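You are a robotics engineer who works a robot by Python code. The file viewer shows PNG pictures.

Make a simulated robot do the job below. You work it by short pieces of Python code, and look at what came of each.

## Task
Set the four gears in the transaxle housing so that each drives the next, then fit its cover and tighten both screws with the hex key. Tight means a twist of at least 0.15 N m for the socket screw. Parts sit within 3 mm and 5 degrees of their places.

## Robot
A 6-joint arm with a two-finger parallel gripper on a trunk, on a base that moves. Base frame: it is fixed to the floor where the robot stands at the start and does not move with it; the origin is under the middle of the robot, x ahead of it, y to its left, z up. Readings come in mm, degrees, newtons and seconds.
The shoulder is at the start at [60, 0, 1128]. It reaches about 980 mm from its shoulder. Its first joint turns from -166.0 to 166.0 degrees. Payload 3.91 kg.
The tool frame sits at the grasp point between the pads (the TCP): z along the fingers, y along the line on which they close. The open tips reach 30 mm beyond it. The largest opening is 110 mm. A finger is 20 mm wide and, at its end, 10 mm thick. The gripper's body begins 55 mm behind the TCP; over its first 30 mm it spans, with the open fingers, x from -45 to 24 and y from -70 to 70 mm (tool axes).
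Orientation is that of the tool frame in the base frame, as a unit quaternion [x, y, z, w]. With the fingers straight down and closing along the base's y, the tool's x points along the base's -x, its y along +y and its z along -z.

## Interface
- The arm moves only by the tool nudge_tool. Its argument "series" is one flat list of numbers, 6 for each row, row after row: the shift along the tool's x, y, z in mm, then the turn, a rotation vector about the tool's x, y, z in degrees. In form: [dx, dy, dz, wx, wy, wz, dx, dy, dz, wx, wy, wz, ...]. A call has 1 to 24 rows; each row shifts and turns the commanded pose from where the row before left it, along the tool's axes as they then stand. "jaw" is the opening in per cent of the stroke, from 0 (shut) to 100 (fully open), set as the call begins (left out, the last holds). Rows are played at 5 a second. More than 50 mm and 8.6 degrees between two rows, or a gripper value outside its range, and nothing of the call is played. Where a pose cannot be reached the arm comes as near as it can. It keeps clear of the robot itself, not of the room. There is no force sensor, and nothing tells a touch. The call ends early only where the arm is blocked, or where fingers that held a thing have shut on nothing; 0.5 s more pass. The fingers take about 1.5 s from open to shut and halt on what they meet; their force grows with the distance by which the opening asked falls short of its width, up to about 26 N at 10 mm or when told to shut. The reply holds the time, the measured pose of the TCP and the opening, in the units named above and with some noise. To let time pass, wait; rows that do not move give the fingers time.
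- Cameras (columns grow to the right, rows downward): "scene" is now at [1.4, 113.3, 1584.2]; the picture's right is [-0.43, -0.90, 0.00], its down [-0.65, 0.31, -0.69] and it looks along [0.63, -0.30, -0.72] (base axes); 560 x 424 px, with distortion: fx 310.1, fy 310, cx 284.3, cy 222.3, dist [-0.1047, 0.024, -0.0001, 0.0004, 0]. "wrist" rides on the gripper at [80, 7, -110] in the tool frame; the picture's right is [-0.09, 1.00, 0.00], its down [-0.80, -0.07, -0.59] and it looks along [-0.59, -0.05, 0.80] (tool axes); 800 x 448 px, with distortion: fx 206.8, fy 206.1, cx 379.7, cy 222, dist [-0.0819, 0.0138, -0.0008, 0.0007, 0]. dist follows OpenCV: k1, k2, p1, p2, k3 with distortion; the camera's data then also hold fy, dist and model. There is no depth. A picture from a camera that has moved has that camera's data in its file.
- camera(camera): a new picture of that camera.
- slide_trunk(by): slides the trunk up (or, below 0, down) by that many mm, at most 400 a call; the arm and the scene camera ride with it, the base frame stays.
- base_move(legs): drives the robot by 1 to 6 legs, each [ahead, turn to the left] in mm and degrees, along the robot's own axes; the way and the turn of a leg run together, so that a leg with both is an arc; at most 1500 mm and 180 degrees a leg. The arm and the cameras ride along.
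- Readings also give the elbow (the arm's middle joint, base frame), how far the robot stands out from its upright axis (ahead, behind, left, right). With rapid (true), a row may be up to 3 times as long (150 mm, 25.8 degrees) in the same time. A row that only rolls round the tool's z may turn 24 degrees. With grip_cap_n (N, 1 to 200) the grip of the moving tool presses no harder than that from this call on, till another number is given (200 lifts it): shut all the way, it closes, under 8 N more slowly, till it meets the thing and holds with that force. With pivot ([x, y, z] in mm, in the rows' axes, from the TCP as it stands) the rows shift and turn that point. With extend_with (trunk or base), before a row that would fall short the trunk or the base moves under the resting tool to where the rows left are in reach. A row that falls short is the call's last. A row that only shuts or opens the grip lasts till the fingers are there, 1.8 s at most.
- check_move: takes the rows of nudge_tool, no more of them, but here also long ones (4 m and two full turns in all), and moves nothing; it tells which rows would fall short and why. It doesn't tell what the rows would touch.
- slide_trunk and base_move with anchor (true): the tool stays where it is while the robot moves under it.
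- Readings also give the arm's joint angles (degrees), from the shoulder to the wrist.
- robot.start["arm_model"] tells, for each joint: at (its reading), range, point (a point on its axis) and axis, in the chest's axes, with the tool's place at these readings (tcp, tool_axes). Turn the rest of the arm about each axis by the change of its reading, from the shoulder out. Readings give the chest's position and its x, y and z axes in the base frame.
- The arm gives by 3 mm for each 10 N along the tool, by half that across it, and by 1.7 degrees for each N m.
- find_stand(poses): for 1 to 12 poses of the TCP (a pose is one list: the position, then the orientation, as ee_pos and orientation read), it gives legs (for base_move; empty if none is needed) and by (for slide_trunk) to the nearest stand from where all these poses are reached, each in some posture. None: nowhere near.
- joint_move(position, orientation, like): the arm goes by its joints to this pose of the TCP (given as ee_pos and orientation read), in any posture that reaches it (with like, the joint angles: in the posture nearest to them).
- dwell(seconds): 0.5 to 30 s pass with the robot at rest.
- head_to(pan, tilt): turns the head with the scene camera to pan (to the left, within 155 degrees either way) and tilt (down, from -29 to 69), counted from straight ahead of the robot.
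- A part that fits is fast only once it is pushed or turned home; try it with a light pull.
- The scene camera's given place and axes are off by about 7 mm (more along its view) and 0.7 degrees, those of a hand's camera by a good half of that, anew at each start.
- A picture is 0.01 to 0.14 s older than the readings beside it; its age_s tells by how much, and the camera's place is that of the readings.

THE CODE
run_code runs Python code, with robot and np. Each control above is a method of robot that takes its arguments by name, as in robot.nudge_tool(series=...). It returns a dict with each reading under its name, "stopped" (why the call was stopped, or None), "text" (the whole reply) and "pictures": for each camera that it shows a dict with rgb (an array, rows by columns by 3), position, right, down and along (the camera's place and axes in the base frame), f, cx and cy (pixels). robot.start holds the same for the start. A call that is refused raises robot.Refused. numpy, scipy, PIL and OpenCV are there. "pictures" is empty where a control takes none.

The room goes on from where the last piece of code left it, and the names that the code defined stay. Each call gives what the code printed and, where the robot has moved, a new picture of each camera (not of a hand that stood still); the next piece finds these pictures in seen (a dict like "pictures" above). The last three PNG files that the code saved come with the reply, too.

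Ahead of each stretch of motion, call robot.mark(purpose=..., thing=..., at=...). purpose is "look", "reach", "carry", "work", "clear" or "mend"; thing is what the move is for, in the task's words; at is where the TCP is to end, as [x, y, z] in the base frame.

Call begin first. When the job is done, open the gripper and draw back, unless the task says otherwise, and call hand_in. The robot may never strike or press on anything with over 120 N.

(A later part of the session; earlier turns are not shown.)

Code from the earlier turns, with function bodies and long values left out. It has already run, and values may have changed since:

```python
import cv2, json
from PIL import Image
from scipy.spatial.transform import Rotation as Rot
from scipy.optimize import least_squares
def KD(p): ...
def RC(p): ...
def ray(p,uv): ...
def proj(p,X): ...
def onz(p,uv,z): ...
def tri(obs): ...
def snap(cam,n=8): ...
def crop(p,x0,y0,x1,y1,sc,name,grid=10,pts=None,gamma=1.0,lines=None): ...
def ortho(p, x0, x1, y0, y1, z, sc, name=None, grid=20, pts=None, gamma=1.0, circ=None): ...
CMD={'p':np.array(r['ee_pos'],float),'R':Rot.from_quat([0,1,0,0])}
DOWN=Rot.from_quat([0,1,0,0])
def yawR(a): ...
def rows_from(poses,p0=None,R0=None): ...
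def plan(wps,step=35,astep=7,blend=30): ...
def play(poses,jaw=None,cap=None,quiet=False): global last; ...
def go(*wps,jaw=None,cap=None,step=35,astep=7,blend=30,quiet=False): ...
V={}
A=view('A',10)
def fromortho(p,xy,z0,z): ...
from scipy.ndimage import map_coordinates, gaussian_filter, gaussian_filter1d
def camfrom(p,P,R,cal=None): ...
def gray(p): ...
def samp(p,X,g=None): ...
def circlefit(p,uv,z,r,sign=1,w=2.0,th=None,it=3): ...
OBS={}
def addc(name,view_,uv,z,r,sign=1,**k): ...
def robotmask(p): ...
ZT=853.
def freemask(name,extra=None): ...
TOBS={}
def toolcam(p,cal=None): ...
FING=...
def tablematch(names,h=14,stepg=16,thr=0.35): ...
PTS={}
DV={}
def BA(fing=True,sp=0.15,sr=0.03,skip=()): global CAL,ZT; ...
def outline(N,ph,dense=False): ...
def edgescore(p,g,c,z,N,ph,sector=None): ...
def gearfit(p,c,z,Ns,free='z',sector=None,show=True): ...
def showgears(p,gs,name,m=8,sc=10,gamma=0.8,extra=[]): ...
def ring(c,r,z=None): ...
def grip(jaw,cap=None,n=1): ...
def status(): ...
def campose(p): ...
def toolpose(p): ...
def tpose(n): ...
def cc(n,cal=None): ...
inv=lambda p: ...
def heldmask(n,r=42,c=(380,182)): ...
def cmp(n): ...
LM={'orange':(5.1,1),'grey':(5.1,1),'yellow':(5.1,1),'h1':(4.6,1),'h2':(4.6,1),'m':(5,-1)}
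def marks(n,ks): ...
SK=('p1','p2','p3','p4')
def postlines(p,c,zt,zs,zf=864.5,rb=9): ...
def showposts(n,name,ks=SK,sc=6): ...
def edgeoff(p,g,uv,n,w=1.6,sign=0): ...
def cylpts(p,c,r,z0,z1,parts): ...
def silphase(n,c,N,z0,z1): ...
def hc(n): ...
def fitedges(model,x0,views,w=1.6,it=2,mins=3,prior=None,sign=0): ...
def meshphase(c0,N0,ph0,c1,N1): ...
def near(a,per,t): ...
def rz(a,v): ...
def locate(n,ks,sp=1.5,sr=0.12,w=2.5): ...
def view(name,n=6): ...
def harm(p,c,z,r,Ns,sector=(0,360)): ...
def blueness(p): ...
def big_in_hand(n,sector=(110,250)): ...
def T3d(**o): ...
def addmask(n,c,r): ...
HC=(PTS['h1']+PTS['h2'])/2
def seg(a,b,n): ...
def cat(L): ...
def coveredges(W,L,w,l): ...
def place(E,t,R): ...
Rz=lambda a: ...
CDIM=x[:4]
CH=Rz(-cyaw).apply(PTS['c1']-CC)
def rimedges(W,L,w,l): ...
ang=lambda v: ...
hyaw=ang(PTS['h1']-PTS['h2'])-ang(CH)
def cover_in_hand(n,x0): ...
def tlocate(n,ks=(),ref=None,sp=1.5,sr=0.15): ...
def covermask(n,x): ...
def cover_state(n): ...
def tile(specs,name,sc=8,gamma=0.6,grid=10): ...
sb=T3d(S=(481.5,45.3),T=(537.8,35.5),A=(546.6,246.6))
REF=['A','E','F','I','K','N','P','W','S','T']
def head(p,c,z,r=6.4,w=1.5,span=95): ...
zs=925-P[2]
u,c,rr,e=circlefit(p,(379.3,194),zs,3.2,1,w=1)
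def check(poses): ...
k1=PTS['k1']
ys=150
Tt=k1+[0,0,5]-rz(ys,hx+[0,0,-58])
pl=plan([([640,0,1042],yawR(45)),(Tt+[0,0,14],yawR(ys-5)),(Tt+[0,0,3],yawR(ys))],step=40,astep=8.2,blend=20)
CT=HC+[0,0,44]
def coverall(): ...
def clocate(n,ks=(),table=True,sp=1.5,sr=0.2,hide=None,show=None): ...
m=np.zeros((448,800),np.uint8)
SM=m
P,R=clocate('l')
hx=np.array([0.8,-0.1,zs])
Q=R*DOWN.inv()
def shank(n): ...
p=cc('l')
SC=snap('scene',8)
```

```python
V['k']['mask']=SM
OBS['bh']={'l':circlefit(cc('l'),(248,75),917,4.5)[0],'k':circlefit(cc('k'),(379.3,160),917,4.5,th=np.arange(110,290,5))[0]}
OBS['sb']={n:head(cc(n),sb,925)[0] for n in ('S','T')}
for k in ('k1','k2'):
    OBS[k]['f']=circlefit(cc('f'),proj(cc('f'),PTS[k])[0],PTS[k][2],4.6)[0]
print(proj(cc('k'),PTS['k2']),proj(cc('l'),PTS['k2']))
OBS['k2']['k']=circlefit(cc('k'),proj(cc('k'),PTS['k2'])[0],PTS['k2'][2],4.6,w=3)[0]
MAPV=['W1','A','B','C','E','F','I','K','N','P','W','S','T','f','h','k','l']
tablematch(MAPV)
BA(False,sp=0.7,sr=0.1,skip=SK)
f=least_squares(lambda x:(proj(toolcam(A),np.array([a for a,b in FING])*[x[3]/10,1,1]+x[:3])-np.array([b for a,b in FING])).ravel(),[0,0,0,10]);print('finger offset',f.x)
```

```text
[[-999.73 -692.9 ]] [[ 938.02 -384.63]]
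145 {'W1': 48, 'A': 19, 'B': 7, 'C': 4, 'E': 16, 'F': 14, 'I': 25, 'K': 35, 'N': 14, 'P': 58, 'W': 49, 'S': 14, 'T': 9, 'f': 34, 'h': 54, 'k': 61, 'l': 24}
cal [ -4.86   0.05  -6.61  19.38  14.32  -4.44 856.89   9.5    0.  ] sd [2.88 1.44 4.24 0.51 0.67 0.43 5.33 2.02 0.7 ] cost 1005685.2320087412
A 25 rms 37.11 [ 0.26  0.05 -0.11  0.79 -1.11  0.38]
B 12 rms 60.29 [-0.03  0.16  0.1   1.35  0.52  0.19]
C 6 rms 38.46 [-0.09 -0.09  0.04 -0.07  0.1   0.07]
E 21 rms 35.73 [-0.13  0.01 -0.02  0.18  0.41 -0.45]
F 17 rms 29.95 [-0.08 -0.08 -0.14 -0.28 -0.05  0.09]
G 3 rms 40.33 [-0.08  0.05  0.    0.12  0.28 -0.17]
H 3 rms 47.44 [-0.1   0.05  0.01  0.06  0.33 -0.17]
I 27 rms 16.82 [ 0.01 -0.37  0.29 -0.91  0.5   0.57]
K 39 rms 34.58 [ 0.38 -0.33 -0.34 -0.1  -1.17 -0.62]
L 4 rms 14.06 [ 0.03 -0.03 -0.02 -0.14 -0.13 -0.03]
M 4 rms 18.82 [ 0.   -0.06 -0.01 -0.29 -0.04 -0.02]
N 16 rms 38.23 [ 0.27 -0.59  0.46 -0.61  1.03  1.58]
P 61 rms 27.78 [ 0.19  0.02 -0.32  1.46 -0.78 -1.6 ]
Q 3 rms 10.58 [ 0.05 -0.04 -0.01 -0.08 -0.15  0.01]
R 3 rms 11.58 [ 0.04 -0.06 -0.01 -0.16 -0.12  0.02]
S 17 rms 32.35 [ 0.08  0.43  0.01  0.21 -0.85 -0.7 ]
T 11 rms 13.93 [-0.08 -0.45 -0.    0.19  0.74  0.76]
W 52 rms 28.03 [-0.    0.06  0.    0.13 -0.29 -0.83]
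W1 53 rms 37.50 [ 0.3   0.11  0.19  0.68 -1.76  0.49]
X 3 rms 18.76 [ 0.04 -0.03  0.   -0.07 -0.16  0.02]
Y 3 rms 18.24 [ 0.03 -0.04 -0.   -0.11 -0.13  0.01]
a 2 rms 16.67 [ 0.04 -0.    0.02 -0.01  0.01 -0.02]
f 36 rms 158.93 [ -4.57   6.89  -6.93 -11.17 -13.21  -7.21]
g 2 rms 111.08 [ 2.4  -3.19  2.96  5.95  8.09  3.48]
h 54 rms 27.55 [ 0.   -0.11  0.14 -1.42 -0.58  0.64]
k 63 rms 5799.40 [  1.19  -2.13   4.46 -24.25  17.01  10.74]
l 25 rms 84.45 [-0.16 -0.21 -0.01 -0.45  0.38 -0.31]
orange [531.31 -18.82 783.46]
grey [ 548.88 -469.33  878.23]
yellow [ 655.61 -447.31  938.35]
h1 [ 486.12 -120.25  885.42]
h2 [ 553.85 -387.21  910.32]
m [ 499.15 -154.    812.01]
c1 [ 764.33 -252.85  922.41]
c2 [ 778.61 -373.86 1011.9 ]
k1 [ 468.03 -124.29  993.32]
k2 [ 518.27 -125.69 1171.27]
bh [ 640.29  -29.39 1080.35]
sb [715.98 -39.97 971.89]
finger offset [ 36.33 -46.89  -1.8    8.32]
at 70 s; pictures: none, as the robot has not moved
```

```python
del OBS['k2']['k']
CAL=np.array([-4.31,-0.03,-5.02,0.14,0.14,-0.02]);ZT=857.41;DV.clear()
_F=list(FING)
BA(False,sp=0.7,sr=0.1,skip=SK)
dz=-5.02-CAL[2];CAL[2]+=dz;ZT-=dz
for k in ('orange','grey','yellow','h1','h2','m','c1','c2','k1','k2','bh','sb'): PTS[k]=PTS[k]-[0,0,dz];print(k,PTS[k])
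print(CAL,ZT)
f=least_squares(lambda x:(proj(toolcam(A),np.array([a for a,b in FING])*[x[3]/10,1,1]+x[:3])-np.array([b for a,b in FING])).ravel(),[0,0,0,10]);print('finger offset',f.x)
```

```text
cal [ -3.25   1.    -0.18   0.15   0.12  -0.01 852.56  10.     0.  ] sd [0.42 0.39 1.66 0.04 0.05 0.06 1.69 2.   0.7 ] cost 99.86414769562705
A 25 rms 0.06 [-0.71 -0.13 -0.13 -0.    0.05 -0.04]
B 12 rms 0.06 [-0.38 -0.42 -0.94 -0.13 -0.08  0.1 ]
C 6 rms 0.03 [ 0.66 -0.04  0.46 -0.02  0.03 -0.06]
E 21 rms 0.11 [ 0.13  0.3  -0.58 -0.01 -0.05  0.03]
F 17 rms 0.11 [-0.48 -1.01  0.6   0.05  0.06 -0.12]
G 3 rms 0.06 [-0.19  0.39  0.4   0.03  0.   -0.1 ]
H 3 rms 0.06 [ 0.23  0.93 -0.24  0.05 -0.01 -0.09]
I 27 rms 0.05 [ 0.08 -0.34 -0.32 -0.04 -0.02 -0.  ]
K 39 rms 0.09 [ 0.36  0.08 -0.51  0.01  0.02  0.46]
L 4 rms 0.05 [-0.08  0.47 -0.01 -0.01  0.01  0.01]
M 4 rms 0.09 [ 0.08 -0.3  -0.27  0.02 -0.    0.08]
N 16 rms 0.06 [-0.16 -0.11 -0.54 -0.01 -0.03 -0.05]
P 61 rms 0.06 [ 0.16  0.32  0.26  0.07 -0.01 -0.01]
Q 3 rms 0.13 [-0.31 -0.06  1.74  0.05  0.   -0.06]
R 3 rms 0.03 [ 0.09 -0.   -0.19 -0.   -0.    0.02]
S 17 rms 0.05 [-0.07 -0.49  0.24 -0.02  0.03 -0.02]
T 11 rms 0.06 [-0.55  0.19  0.84 -0.04 -0.01 -0.02]
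W 52 rms 0.06 [ 1.26  0.46 -0.32 -0.    0.01 -0.08]
W1 53 rms 0.08 [-0.26  0.1   0.27 -0.02  0.    0.06]
X 3 rms 0.07 [ 0.14 -0.49  1.61 -0.02 -0.02  0.07]
Y 3 rms 0.04 [-0.    0.35 -0.09 -0.02  0.    0.07]
a 2 rms 0.01 [-0.12 -0.04  0.1  -0.01 -0.    0.02]
f 36 rms 0.05 [-0.54 -0.23 -1.16  0.09  0.08  0.08]
g 2 rms 0.02 [ 0.84 -0.01  0.01  0.   -0.02 -0.01]
h 54 rms 0.08 [-0.35 -0.41 -0.21 -0.    0.02 -0.06]
k 62 rms 0.05 [ 0.58  0.59 -0.8   0.01 -0.04 -0.05]
l 25 rms 0.10 [-0.03 -0.1   0.55  0.02  0.02  0.02]
orange [576.55  55.77 876.2 ]
grey [ 574.9  -402.59  876.25]
yellow [ 687.17 -398.21  876.13]
h1 [526.51 -43.41 892.44]
h2 [ 573.27 -315.17  892.35]
m [537.17 -82.49 874.75]
c1 [ 797.62 -178.75  896.74]
c2 [ 847.15 -450.21  896.72]
k1 [527.54 -39.84 932.39]
k2 [ 573.32 -315.34  935.94]
bh [666.42  11.89 911.89]
sb [726.39  10.12 921.23]
orange [576.55  55.77 881.04]
grey [ 574.9  -402.59  881.09]
yellow [ 687.17 -398.21  880.97]
h1 [526.51 -43.41 897.28]
h2 [ 573.27 -315.17  897.2 ]
m [537.17 -82.49 879.59]
c1 [ 797.62 -178.75  901.59]
c2 [ 847.15 -450.21  901.56]
k1 [527.54 -39.84 937.24]
k2 [ 573.32 -315.34  940.78]
bh [666.42  11.89 916.73]
sb [726.39  10.12 926.07]
[-3.25  1.   -5.02  0.15  0.12 -0.01] 857.4072383576616
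finger offset [ 1.15  1.02 -0.08  9.39]
at 70 s; pictures: none, as the robot has not moved
```

```python
import io,contextlib
def quiet(f,*a,**k):
    with contextlib.redirect_stdout(io.StringIO()): return f(*a,**k)
CAL=np.array([-4.31,-0.03,-5.02,0.14,0.14,-0.02])
quiet(BA,True,sp=0.8,sr=0.1,skip=SK+('k1','k2'));print(CAL,ZT,PTS['h1'],PTS['h2'],PTS['bh'],PTS['sb'])
HC=(PTS['h1']+PTS['h2'])/2;CT=HC+[0,0,44];hyaw=ang(PTS['h1']-PTS['h2'])-ang(CH)
for k,h in (('k1','h1'),('k2','h2')): PTS[k]=PTS[h]+[0,0,44]
k1=PTS['k1'];k2=PTS['k2'];REF=['A','E','F','I','K','N','P','W','S','T','h','k']
P,R=clocate('l',sr=0.1)
c=(head(hc('k'),np.array([0,0,zs]),zs,span=50)[1]+circlefit(hc('k'),(379.3,194),zs,3.2,1,w=1)[1])/2;hx=c;print(hx)
d=P+(R*DOWN.inv()).apply(hx+[0,0,-63])-k1;print('tip-hole',d)
c0=CMD['p']-[d[0],d[1],0]
play([(c0+[0,0,-z],CMD['R']) for z in (0.7,1.7)])
view('m');V['m']['mask']=SM;P,R=clocate('m',sr=0.1);d=P+(R*DOWN.inv()).apply(hx+[0,0,-63])-k1;print('tip-hole',d)
crop(V['m'],360,145,400,185,20,'a.png',gamma=0.7,lines=[proj(cc('m'),ring(k1,4.55)),proj(hc('m'),ring(hx+[0,0,-63],3.9))])
```

```text
code13:64: RuntimeWarning: Mean of empty slice.
  for i,n in enumerate(names): DV[n]=f.x[9+6*i:15+6*i]; print(n,len(res[n]),'rms %.2f'%np.sqrt((res[n]**2).mean()),DV[n])
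numpy/_core/_methods.py:144: RuntimeWarning: invalid value encountered in scalar divide
  ret = ret.dtype.type(ret / rcount)
[-4.1   0.08 -5.3   0.15  0.14 -0.01] 857.673632404209 [527.42 -44.13 897.54] [ 574.19 -315.9   897.46] [667.19  11.15 917.25] [727.25   9.36 926.4 ]
94 edges med 0.15 38 pts med 0.07
l cam [-0.32  0.4   0.17] [0.02 0.12 0.25] ee [-0.7   0.42  0.91] vis [ 1.92 -1.24  1.32] [-0.04  0.44  0.41]
[  0.74  -0.07 -25.03]
tip-hole [ 1.61 -1.67  4.05]
t 70.5 cmd [ 526.79  -43.26 1030.59] err [-0.99 -1.54  0.31] rot [0.03 0.11 0.2 ] open 11.6 q [8.2, 5.2, 0.0, 141.0, 0.1, 33.9, -158.5]
97 edges med 0.14 38 pts med 0.09
m cam [-1.08 -0.78  1.59] [0.05 0.12 0.22] ee [-0.99 -1.54  0.31] vis [ 1.4  -2.05  1.26] [0.04 0.43 0.23]
tip-hole [-0.5  -0.69  2.29]
at 71 s; pictures: scene, wrist, a.png
```

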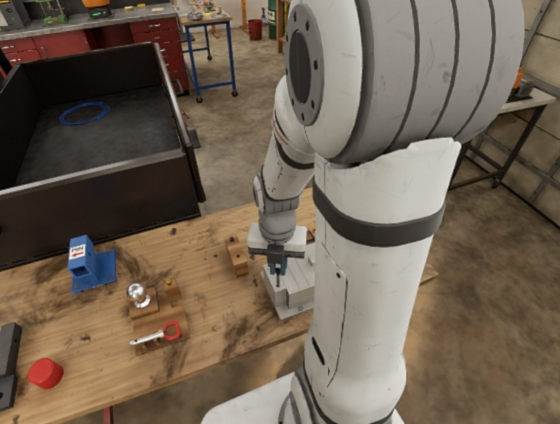

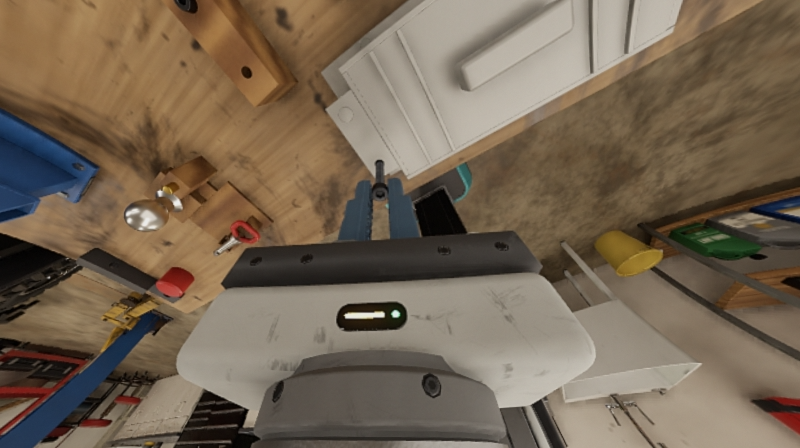

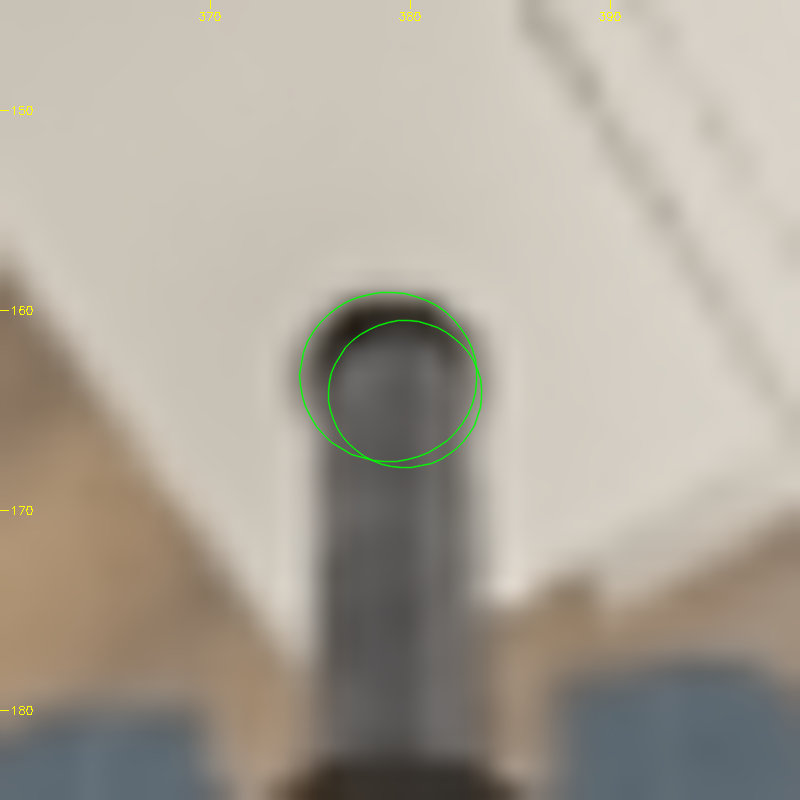

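```python
c0=CMD['p']-[0.6*d[0],0.6*d[1],0]
play([(c0+[0,0,-z],CMD['R']) for z in (1,2.5,5,8)])
view('n');V['n']['mask']=SM;P,R=clocate('n',sr=0.1);d=P+(R*DOWN.inv()).apply(hx+[0,0,-63])-k1;print('tip-hole',d)
sk=circlefit(hc('n'),(379.3,194),zs,3.2,1,w=1)[1];print(sk)
if d[2]<-4.3 and np.linalg.norm(sk-hx)<1.2:
    c0=CMD['p'].copy()
    play([(c0+[0,0,-z],CMD['R']) for z in (5,12,20,27,32,36,39,41)])
    view('o');V['o']['mask']=SM;P,R=clocate('o',sr=0.1);d=P+(R*DOWN.inv()).apply(hx+[0,0,-63])-k1;print('tip-hole',d)
    print(circlefit(hc('o'),(379.3,194),zs,3.2,1,w=1)[1])
    tile([('n',380,182,28),('o',380,182,28)],'a.png',sc=14)
else: tile([('m',380,182,28),('n',380,182,28)],'a.png',sc=14)
```

```text
t 71.6 cmd [ 527.09  -42.85 1022.59] err [-1.19 -0.25  0.81] rot [0.03 0.11 0.2 ] open 11.6 q [8.0, 6.4, 0.0, 141.3, 0.1, 32.3, -158.3]
93 edges med 0.17 38 pts med 0.09
n cam [-0.43  0.36  1.49] [0.01 0.16 0.2 ] ee [-1.19 -0.25  0.81] vis [ 1.68 -1.18  1.48] [-0.01  0.43  0.27]
tip-hole [ 0.09  0.52 -5.49]
[  0.6    0.18 -25.03]
t 73.7 cmd [527.09 -42.85 981.59] err [-0.59  0.55  1.31] rot [0.03 0.11 0.2 ] open 11.6 q [7.9, 12.7, 0.0, 143.0, 0.1, 24.4, -158.2]
79 edges med 0.12 27 pts med 0.06
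o cam [-0.54  0.99  1.81] [-0.03  0.11  0.2 ] ee [-0.59  0.55  1.31] vis [ 0.87 -0.54  1.8 ] [-0.08  0.42  0.34]
tip-hole [ -0.72   1.05 -46.17]
[  0.66   0.22 -25.03]
at 74 s; pictures: scene, wrist, a.png
```

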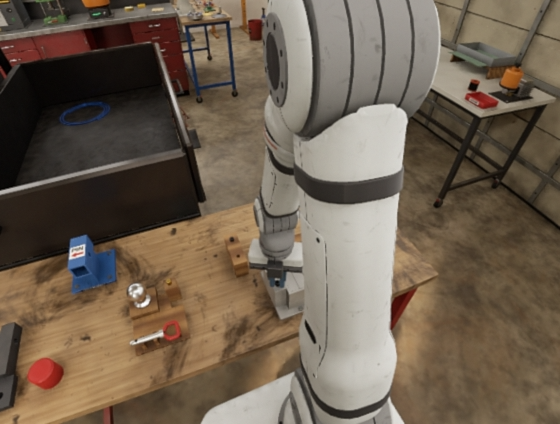

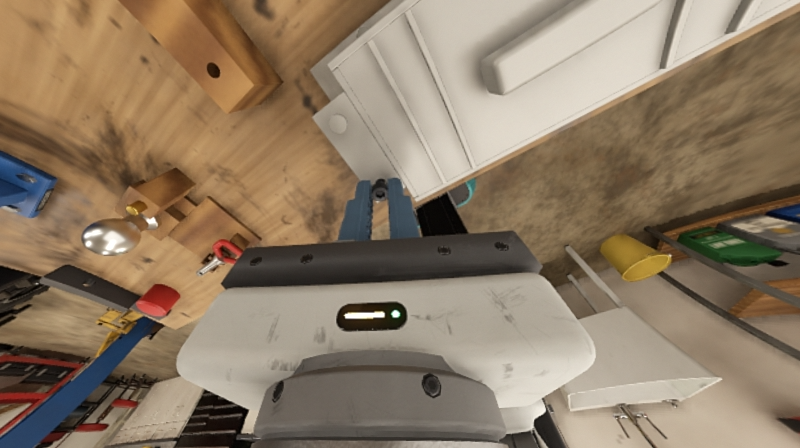

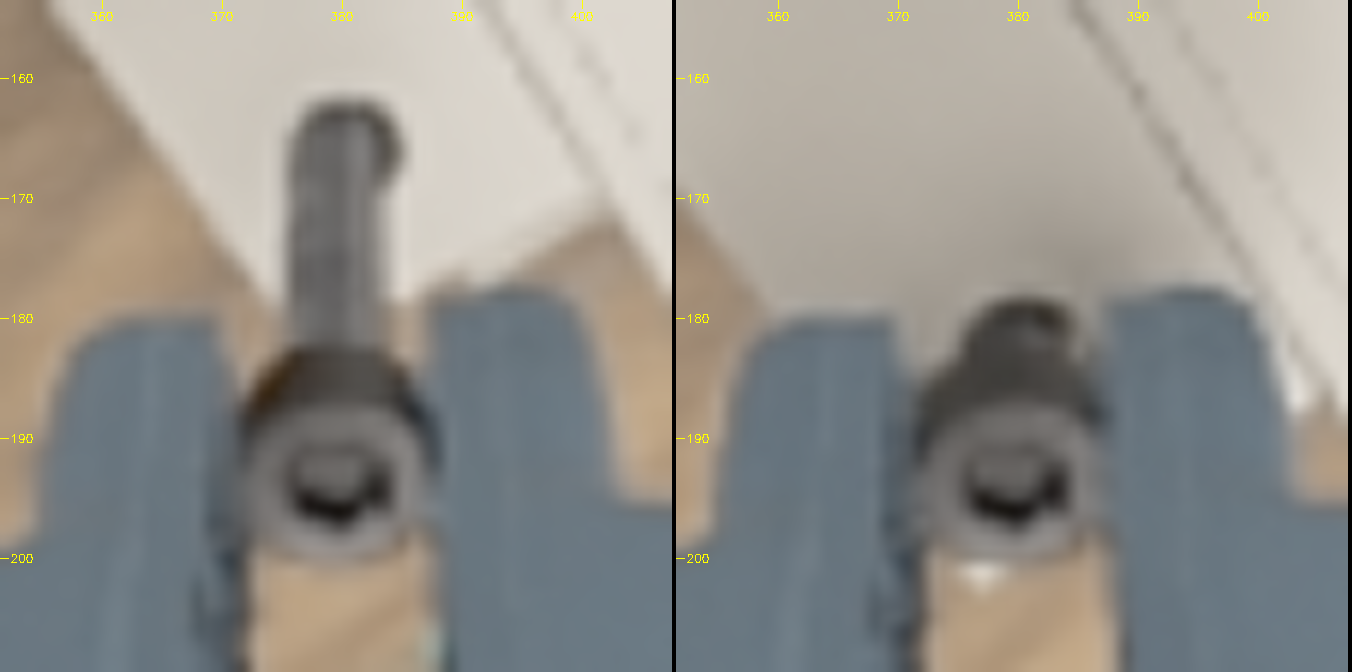

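```python
def screw_state(n,k,hx_):
    view(n);V[n]['mask']=SM;P,R=clocate(n,sr=0.1);d=P+(R*DOWN.inv()).apply(hx_+[0,0,-8])-k
    print('head underside - hole',d,'socket in hand',circlefit(hc(n),proj(hc(n),hx_)[0],hx_[2],3.2,1,w=1)[1]);return d
c0=CMD['p']+[0.4,-0.7,0]
play([(c0+[0,0,-z],CMD['R']) for z in (2,3.7,5)])
d=screw_state('p',k1,hx)
if d[2]<4.8:
    c0=CMD['p'].copy();play([(c0+[0,0,-z],CMD['R']) for z in (1.8,3.3)]);d=screw_state('q',k1,hx)
tile([('o',380,182,28),(list(V)[-1],380,182,28)],'a.png',sc=14)
```

```text
t 74.3 cmd [527.49 -43.55 976.59] err [-1.89 -0.45  3.21] rot [0.03 0.11 0.2 ] open 11.6 q [8.1, 13.4, 0.0, 143.0, 0.1, 23.8, -158.4]
66 edges med 0.11 25 pts med 0.06
p cam [-1.29  0.23  1.82] [-0.02  0.11  0.27] ee [-1.89 -0.45  3.21] vis [-0.19 -0.62  1.7 ] [0.09 0.08 0.21]
head underside - hole [-0.78  0.45  3.73] socket in hand [  0.74   0.22 -25.03]
t 75.1 cmd [527.49 -43.55 973.29] err [-0.39 -0.85  4.91] rot [0.03 0.11 0.2 ] open 12.0 q [8.2, 13.7, 0.0, 142.9, 0.2, 23.5, -158.6]
78 edges med 0.12 23 pts med 0.06
q cam [ 1.09 -0.5   4.74] [-0.04  0.06  0.16] ee [-0.39 -0.85  4.91] vis [ 1.22 -1.23  5.89] [-0.07  0.34  0.39]
head underside - hole [ 0.48 -0.26  4.62] socket in hand [  1.18   0.12 -25.03]
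at 75 s; pictures: scene, wrist, a.png
```

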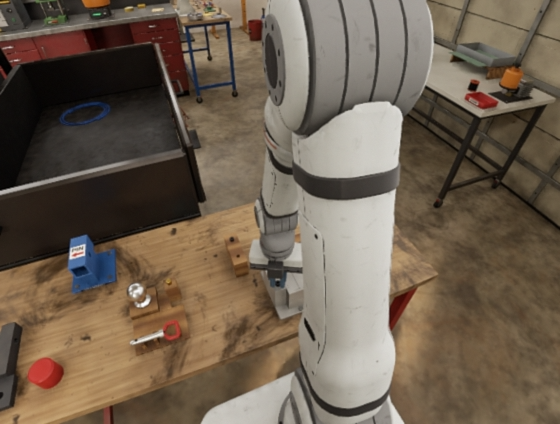

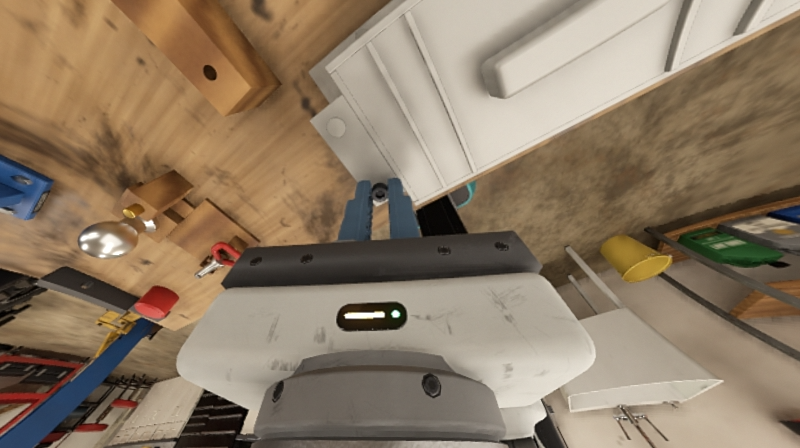

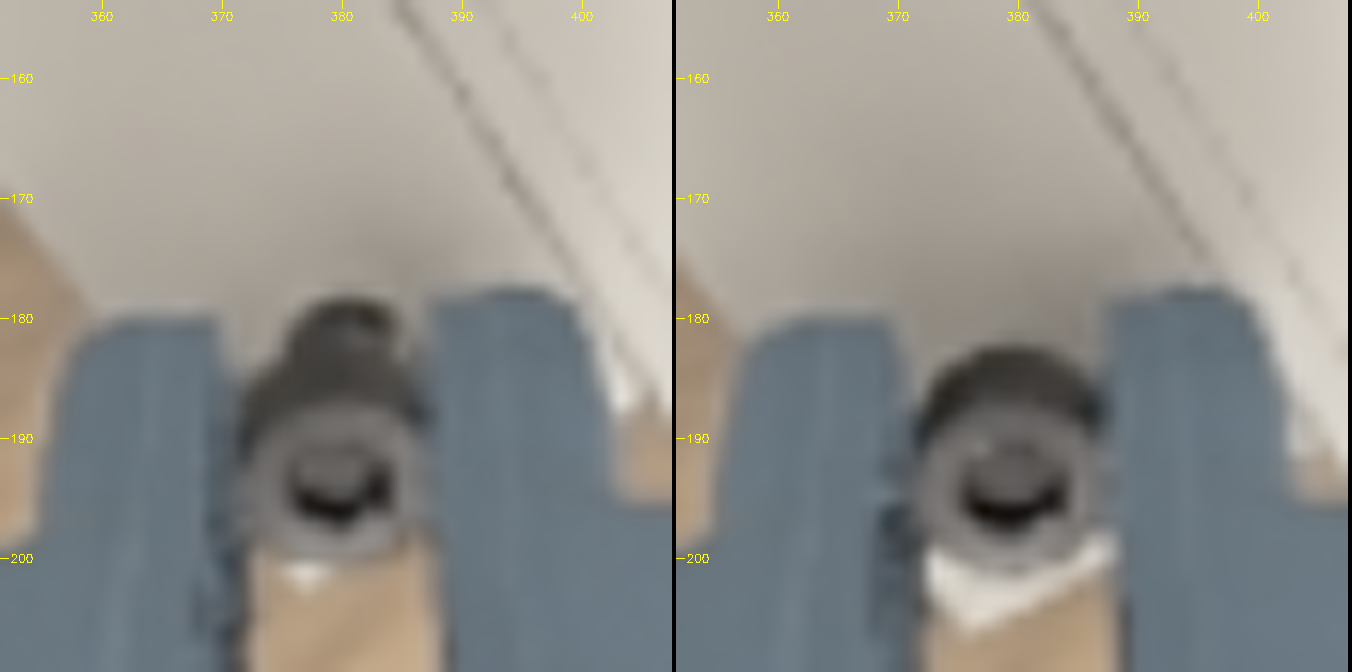

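```python
def roll(deg,rate=22):
    n=1
    while True:
        v=np.array([min(1,0.45*(i+1),0.4*(n-i)) for i in range(n)])
        if v.sum()*rate>=abs(deg): break
        n+=1
    return [(CMD['p'].copy(),CMD['R']*Rz(a)) for a in np.cumsum(v)/v.sum()*deg]
robot.mark(purpose='work',thing='first socket screw, started in its thread',at=[527.5,-44,977])
p0=CMD['p'].copy();R0=CMD['R'];p1_=p0+[0,-0.3,2.8]
play([(p1_,R0*Rz(4))]+[(p1_,R*Rz(4)) for _,R in roll(146)],cap=6)
view('r');V['r']['mask']=SM;P,R=clocate('r',['k2'],sr=0.1);print(P-k1)
tile([('q',380,188,22),('r',380,188,22)],'a.png',sc=14)
```

```text
t 77.9 cmd [527.49 -43.85 976.09] err [-1.39 -0.25  0.71] rot [-0.    0.11 -0.  ] open 12.2 q [8.2, 13.7, 0.0, 143.0, 0.1, 23.4, -8.3]
103 edges med 0.2 66 pts med 0.07
r cam [-1.06 -0.44  1.32] [0.1  0.2  0.09] ee [-1.39 -0.25  0.71] vis [-0.99 -0.36  1.4 ] [0.19 0.21 0.08]
[-0.92 -0.07 35.95]
at 78 s; pictures: scene, wrist, a.png
```

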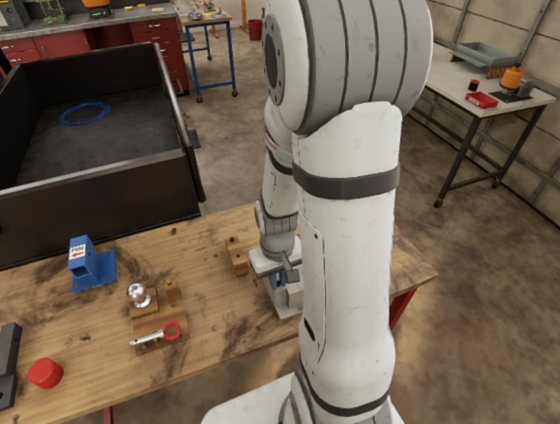

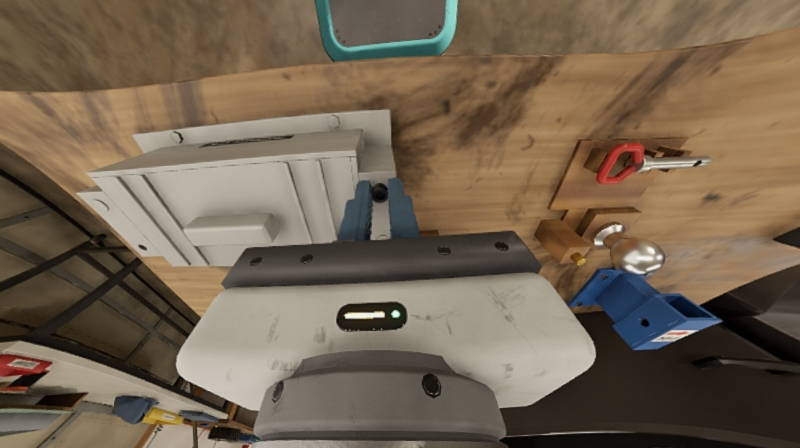

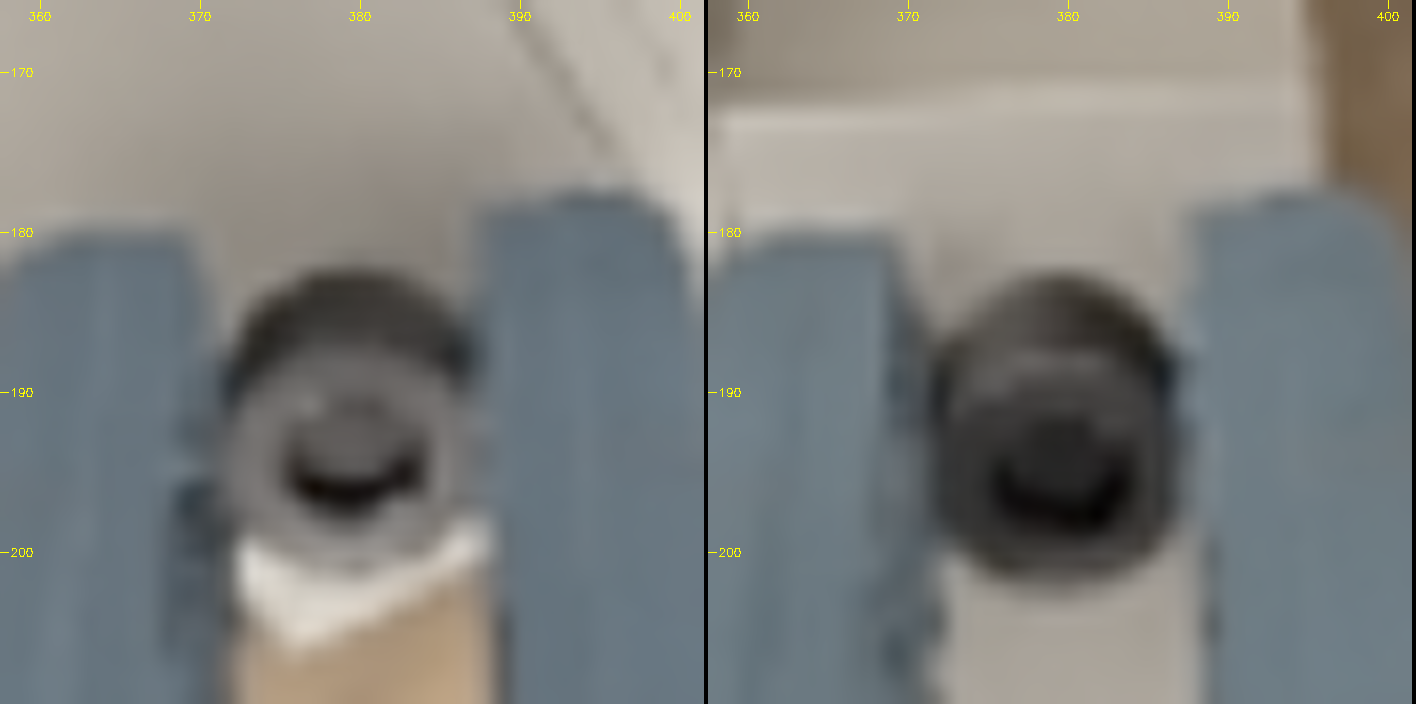

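```python
from scipy.optimize import minimize
def hexfit(p,c,af=6.3,depth=5,blur=0.55,ch=0.5,free=True,ph0=None,rmax=5.4,ret=False):
    c=np.array(c,float);u=proj(p,c)[0]; ex=np.abs(proj(p,ring(c,7))-u).max()+2; h=int(ex)+1; x0,y0=np.round(u).astype(int)-h; N=2*h+1; ss=6
    g=gray(p)[y0:y0+N,x0:x0+N]; t=(np.arange(N*ss)+.5)/ss-.5; xx,yy=np.meshgrid(x0+t,y0+t)
    D=ray(p,np.c_[xx.ravel(),yy.ravel()]); D=D/-D[:,2:]; X=(p['position']+D*(p['position'][2]-c[2]))[:,:2]; D=D[:,:2]
    Xp=X.reshape(N,ss,N,ss,2).mean((1,3)); ok=np.linalg.norm(Xp-c[:2],axis=2)<rmax
    def res(x,out=False):
        a=np.radians(x[2]+60*np.arange(6)); n=np.c_[np.cos(a),np.sin(a)]; q=(X-c[:2]-x[:2])@n.T; dn=D@n.T
        ins=q.max(1)<af/2+ch; q2=q+dn*ch; thr=q2.max(1)<af/2
        tt=np.where(dn>1e-6,(af/2-q)/np.maximum(dn,1e-6),1e9)
        lab=np.where(~ins,0,np.where(~thr,1+q2.argmax(1),np.where(tt.min(1)>depth,13,7+tt.argmin(1)))).reshape(N*ss,N*ss)
        Bm=np.stack([gaussian_filter((lab==k).astype(np.float32).reshape(N,ss,N,ss).mean((1,3)),blur)[ok] for k in range(14)]+[(Xp-c[:2])[ok][:,0]/20,(Xp-c[:2])[ok][:,1]/20],1)
        Rg=np.zeros((13,16))
        for k in range(6): Rg[k,1+k]=0.25;Rg[k,0]=-0.25;Rg[6+k,7+k]=0.3;Rg[6+k,7+(k+1)%6]=-0.3
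        Rg[12,13]=0.02
        M=np.vstack([Bm,Rg]);b=np.r_[g[ok],np.zeros(13)]; w=np.linalg.lstsq(M,b,rcond=None)[0]
        if out: o=g.copy();o[ok]=Bm@w;return g,o
        return np.sqrt(((M@w-b)**2).sum()/ok.sum())
    best=[]
    for ph in (np.arange(0,60,12.) if ph0 is None else [ph0]):
        x=np.array([0,0,ph]);f=minimize(res,x,method='Nelder-Mead',options=dict(initial_simplex=x+np.vstack([np.zeros(3),np.diag([.3,.3,5])]),xatol=0.03,fatol=0.003,maxfev=90));best.append((f.fun,f.x))
    best.sort(key=lambda b:b[0]);e,x=best[0]
    out=(c+[x[0],x[1],0],round(x[2]%60,1),round(e,2),round(res(x+[0,0,30]),2))
    return out+(res(x,True),) if ret else out
sb=PTS['sb'].copy();sbT=onz(cc('T'),[OBS['sb']['T']],925.3)[0]
for af in (6.1,6.4,6.7):
    for ch in (0.3,0.6): print(af,ch,hexfit(cc('T'),sbT,af=af,ch=ch,ph0=30 if 0 else None if (af,ch)==(6.1,0.3) else phT)[:4] if (af,ch)!=(6.1,0.3) else (phT:=hexfit(cc('T'),sbT,af=af,ch=ch)[1]))
ims=[]
for n in 'ijklnopqr':
    o=hexfit(hc(n),circlefit(hc(n),(379.4,194.3),zs,3.2,1,w=1)[1],ret=True);print(n,o[:4]);ims.append(cv2.resize(np.vstack(o[4])/o[4][0].max()*400,(170,340),interpolation=cv2.INTER_CUBIC))
Image.fromarray(np.clip(np.hstack(ims),0,255).astype(np.uint8)).save('a.png')
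```

```text
6.1 0.3 59.9
6.1 0.6 (array([727.09,   9.84, 925.3 ]), np.float64(59.4), np.float64(5.12), np.float64(8.13))
6.4 0.3 (array([727.09,   9.65, 925.3 ]), np.float64(58.2), np.float64(5.85), np.float64(8.66))
6.4 0.6 (array([726.98,   9.73, 925.3 ]), np.float64(60.0), np.float64(5.65), np.float64(8.48))
6.7 0.3 (array([727.  ,   9.52, 925.3 ]), np.float64(59.1), np.float64(6.91), np.float64(9.28))
6.7 0.6 (array([726.89,   9.63, 925.3 ]), np.float64(59.9), np.float64(6.82), np.float64(9.29))
i (array([  0.65,   0.23, -25.03]), np.float64(41.0), np.float64(3.2), np.float64(4.25))
j (array([  1.67,   0.18, -25.03]), np.float64(51.3), np.float64(3.79), np.float64(4.68))
k (array([  1.09,  -0.11, -25.03]), np.float64(53.8), np.float64(3.91), np.float64(5.28))
l (array([  0.91,  -0.13, -25.03]), np.float64(24.2), np.float64(5.32), np.float64(6.91))
n (array([  0.89,  -0.13, -25.03]), np.float64(34.7), np.float64(5.72), np.float64(7.21))
o (array([  0.93,  -0.14, -25.03]), np.float64(24.6), np.float64(5.48), np.float64(7.34))
p (array([  1.01,  -0.06, -25.03]), np.float64(37.5), np.float64(5.19), np.float64(6.47))
q (array([  1.38,  -0.16, -25.03]), np.float64(24.9), np.float64(5.18), np.float64(7.18))
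r (array([  2.63,   0.11, -25.03]), np.float64(43.4), np.float64(3.0), np.float64(3.29))
at 78 s; pictures: a.png
```

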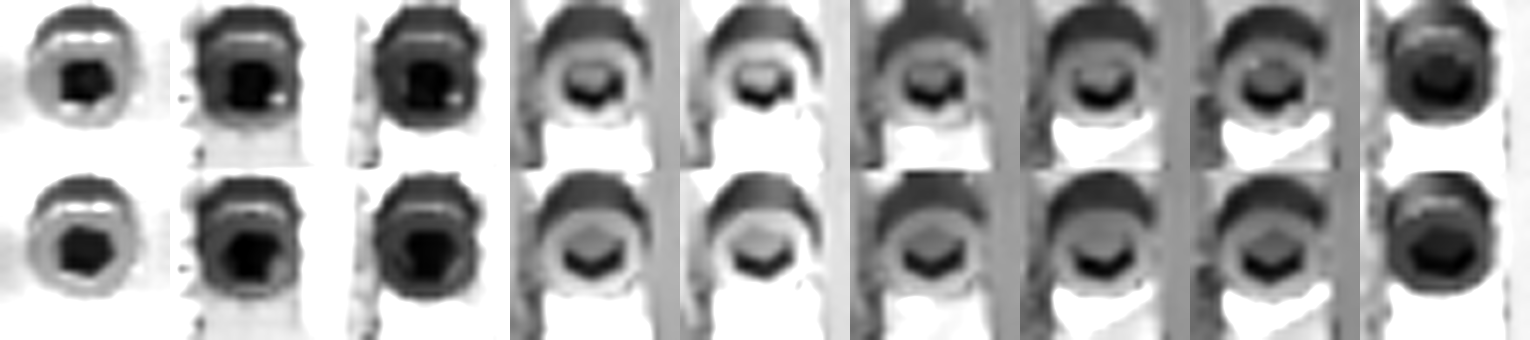

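```python
V['r']['rgb']=snap('wrist',30)['rgb']
def sockview(p,c,sc=24,h=8):
    o=ortho(p,c[0]-h,c[0]+h,c[1]-h,c[1]+h,c[2],sc).mean(2)[:2*h*sc,:2*h*sc]; yy,xx=np.mgrid[:o.shape[0],:o.shape[1]]; m=np.hypot(xx-h*sc,yy-h*sc)<5.3*sc
    lo,hi=o[m].min(),np.percentile(o[m],97); return np.clip((o-lo)/(hi-lo)*220,0,255).astype(np.uint8)
Image.fromarray(np.vstack([np.hstack([sockview(cc('T'),sbT),sockview(cc('S'),sbT),sockview(hc('i'),[1,0,zs]),sockview(hc('k'),[1,0,zs])]),
  np.hstack([sockview(hc(n),[1,0,zs]) for n in 'loqr'])])).save('a.png')
# edge profile for the point spread
p=cc('l');g=gray(p);X,T=place(seg((-30,CDIM[3],0),(30,CDIM[3],0),2),CT,Rz(hyaw));uv=proj(p,X);t=uv[1]-uv[0];L=np.linalg.norm(t);t/=L;nn=np.array([t[1],-t[0]])
yy,xx=np.mgrid[:448,:800];a=(xx-uv[0,0])*t[0]+(yy-uv[0,1])*t[1];b=(xx-uv[0,0])*nn[0]+(yy-uv[0,1])*nn[1];m=(a>0)&(a<L)&(abs(b)<4.2)
print([(float(k),round(float(g[m&(abs(b-k)<0.25)].mean()))) for k in np.arange(-4,4.1,0.5)])
print(np.round(gray(V['r'])[187:204,371:389]).astype(int))
```

```text
[(-4.0, 170), (-3.5, 170), (-3.0, 171), (-2.5, 172), (-2.0, 173), (-1.5, 172), (-1.0, 166), (-0.5, 149), (0.0, 125), (0.5, 101), (1.0, 88), (1.5, 83), (2.0, 86), (2.5, 86), (3.0, 89), (3.5, 88), (4.0, 90)]
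[[ 40  41  30  34  40  41  39  34  28  23  20  17  14  10  11  39  74  89]
 [ 38  24  24  33  41  45  51  51  45  41  43  35  22  13   8  14  44  67]
 [ 36  15  23  37  45  46  41  39  37  35  36  33  27  20  13  10  42  68]
 [ 32  13  25  35  40  39  29  27  27  27  27  28  28  25  20  15  50  76]
 [ 30  14  29  26  24  24  24  23  25  26  24  26  27  26  24  21  53  77]
 [ 30  18  23  21  20  21  20  15  13  13  14  25  28  26  24  24  42  64]
 [ 37  22  19  19  19  17  15  12  10  10  11  16  17  18  23  23  38  62]
 [ 42  23  19  19  16  11  13  12  11  11  11  10   9  12  23  22  41  64]
 [ 42  22  18  18  12   5  10  10  11  11  11   8   4   9  23  22  46  69]
 [ 41  23  19  17  11   4   5   7   9  10   9   3   2   8  20  22  46  70]
 [ 41  23  18  18  13   5   2   2   3   3   3   1   4  12  22  21  46  69]
 [ 41  28  19  18  16  11   6   5   4   2   1   1   9  17  22  28  57  75]
 [ 44  40  30  22  18  18  15  13  12  10  10  13  19  23  24  47  74  82]
 [ 52  59  57  36  21  20  23  24  25  26  26  31  32  31  39  76  92  83]
 [ 57  78  99  70  40  26  27  33  35  35  33  34  42  59  86 104 102  86]
 [ 59  78 108  97  81  70  62  61  58  58  66  70  83  97 108 113 108  90]
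 [ 55  68 107 111 109 104  95  93  90  90  98 103 112 117 116 115 111  92]]
at 78 s; pictures: a.png
```

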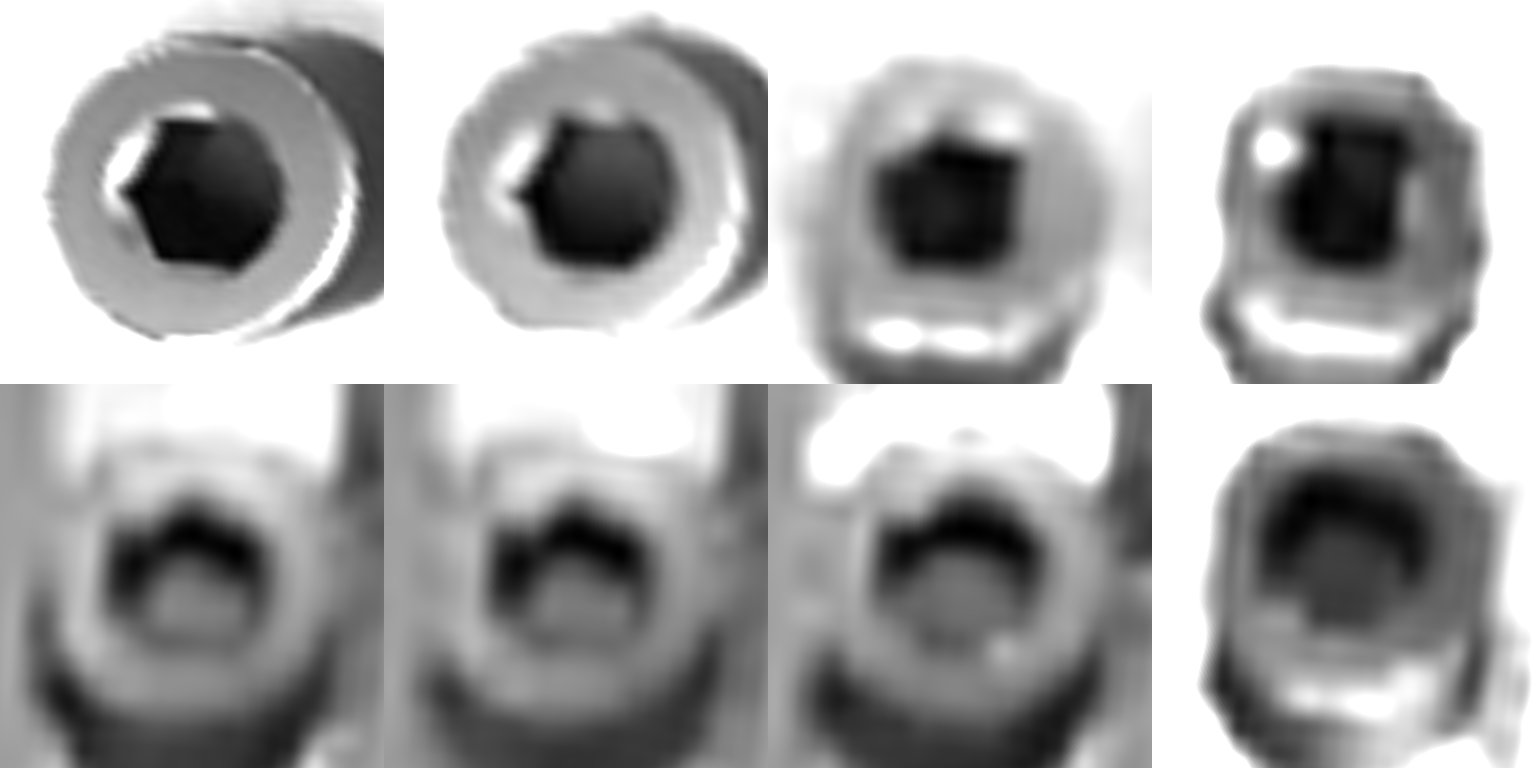

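```python
play(roll(150),cap=8)
view('s',20);V['s']['mask']=SM;P,R=clocate('s',sr=0.1);print(P-k1)
print(hexfit(hc('s'),circlefit(hc('s'),(379.4,194.3),zs,3.2,1,w=1)[1]))
Image.fromarray(np.hstack([sockview(hc(n),[1,0,zs]) for n in 'qrs'])).save('b.png')
tile([('r',380,188,22),('s',380,188,22)],'a.png',sc=14)
```

```text
t 80.4 cmd [527.49 -43.85 976.09] err [-2.19  0.05  0.11] rot [-0.14  0.08 -0.2 ] open 12.2 q [8.1, 13.9, 0.0, 143.0, -0.2, 23.3, 142.2]
108 edges med 0.35 87 pts med 0.23
s cam [-0.38  0.12 -0.27] [ 0.02  0.03 -0.09] ee [-2.19  0.05  0.11] vis [ 1.48 -0.01  0.43] [-0.    0.47  0.1 ]
[ 1.55  0.28 34.98]
(array([  2.48,  -0.31, -25.03]), np.float64(54.7), np.float64(6.26), np.float64(7.69))
at 80 s; pictures: scene, wrist, b.png, a.png
```

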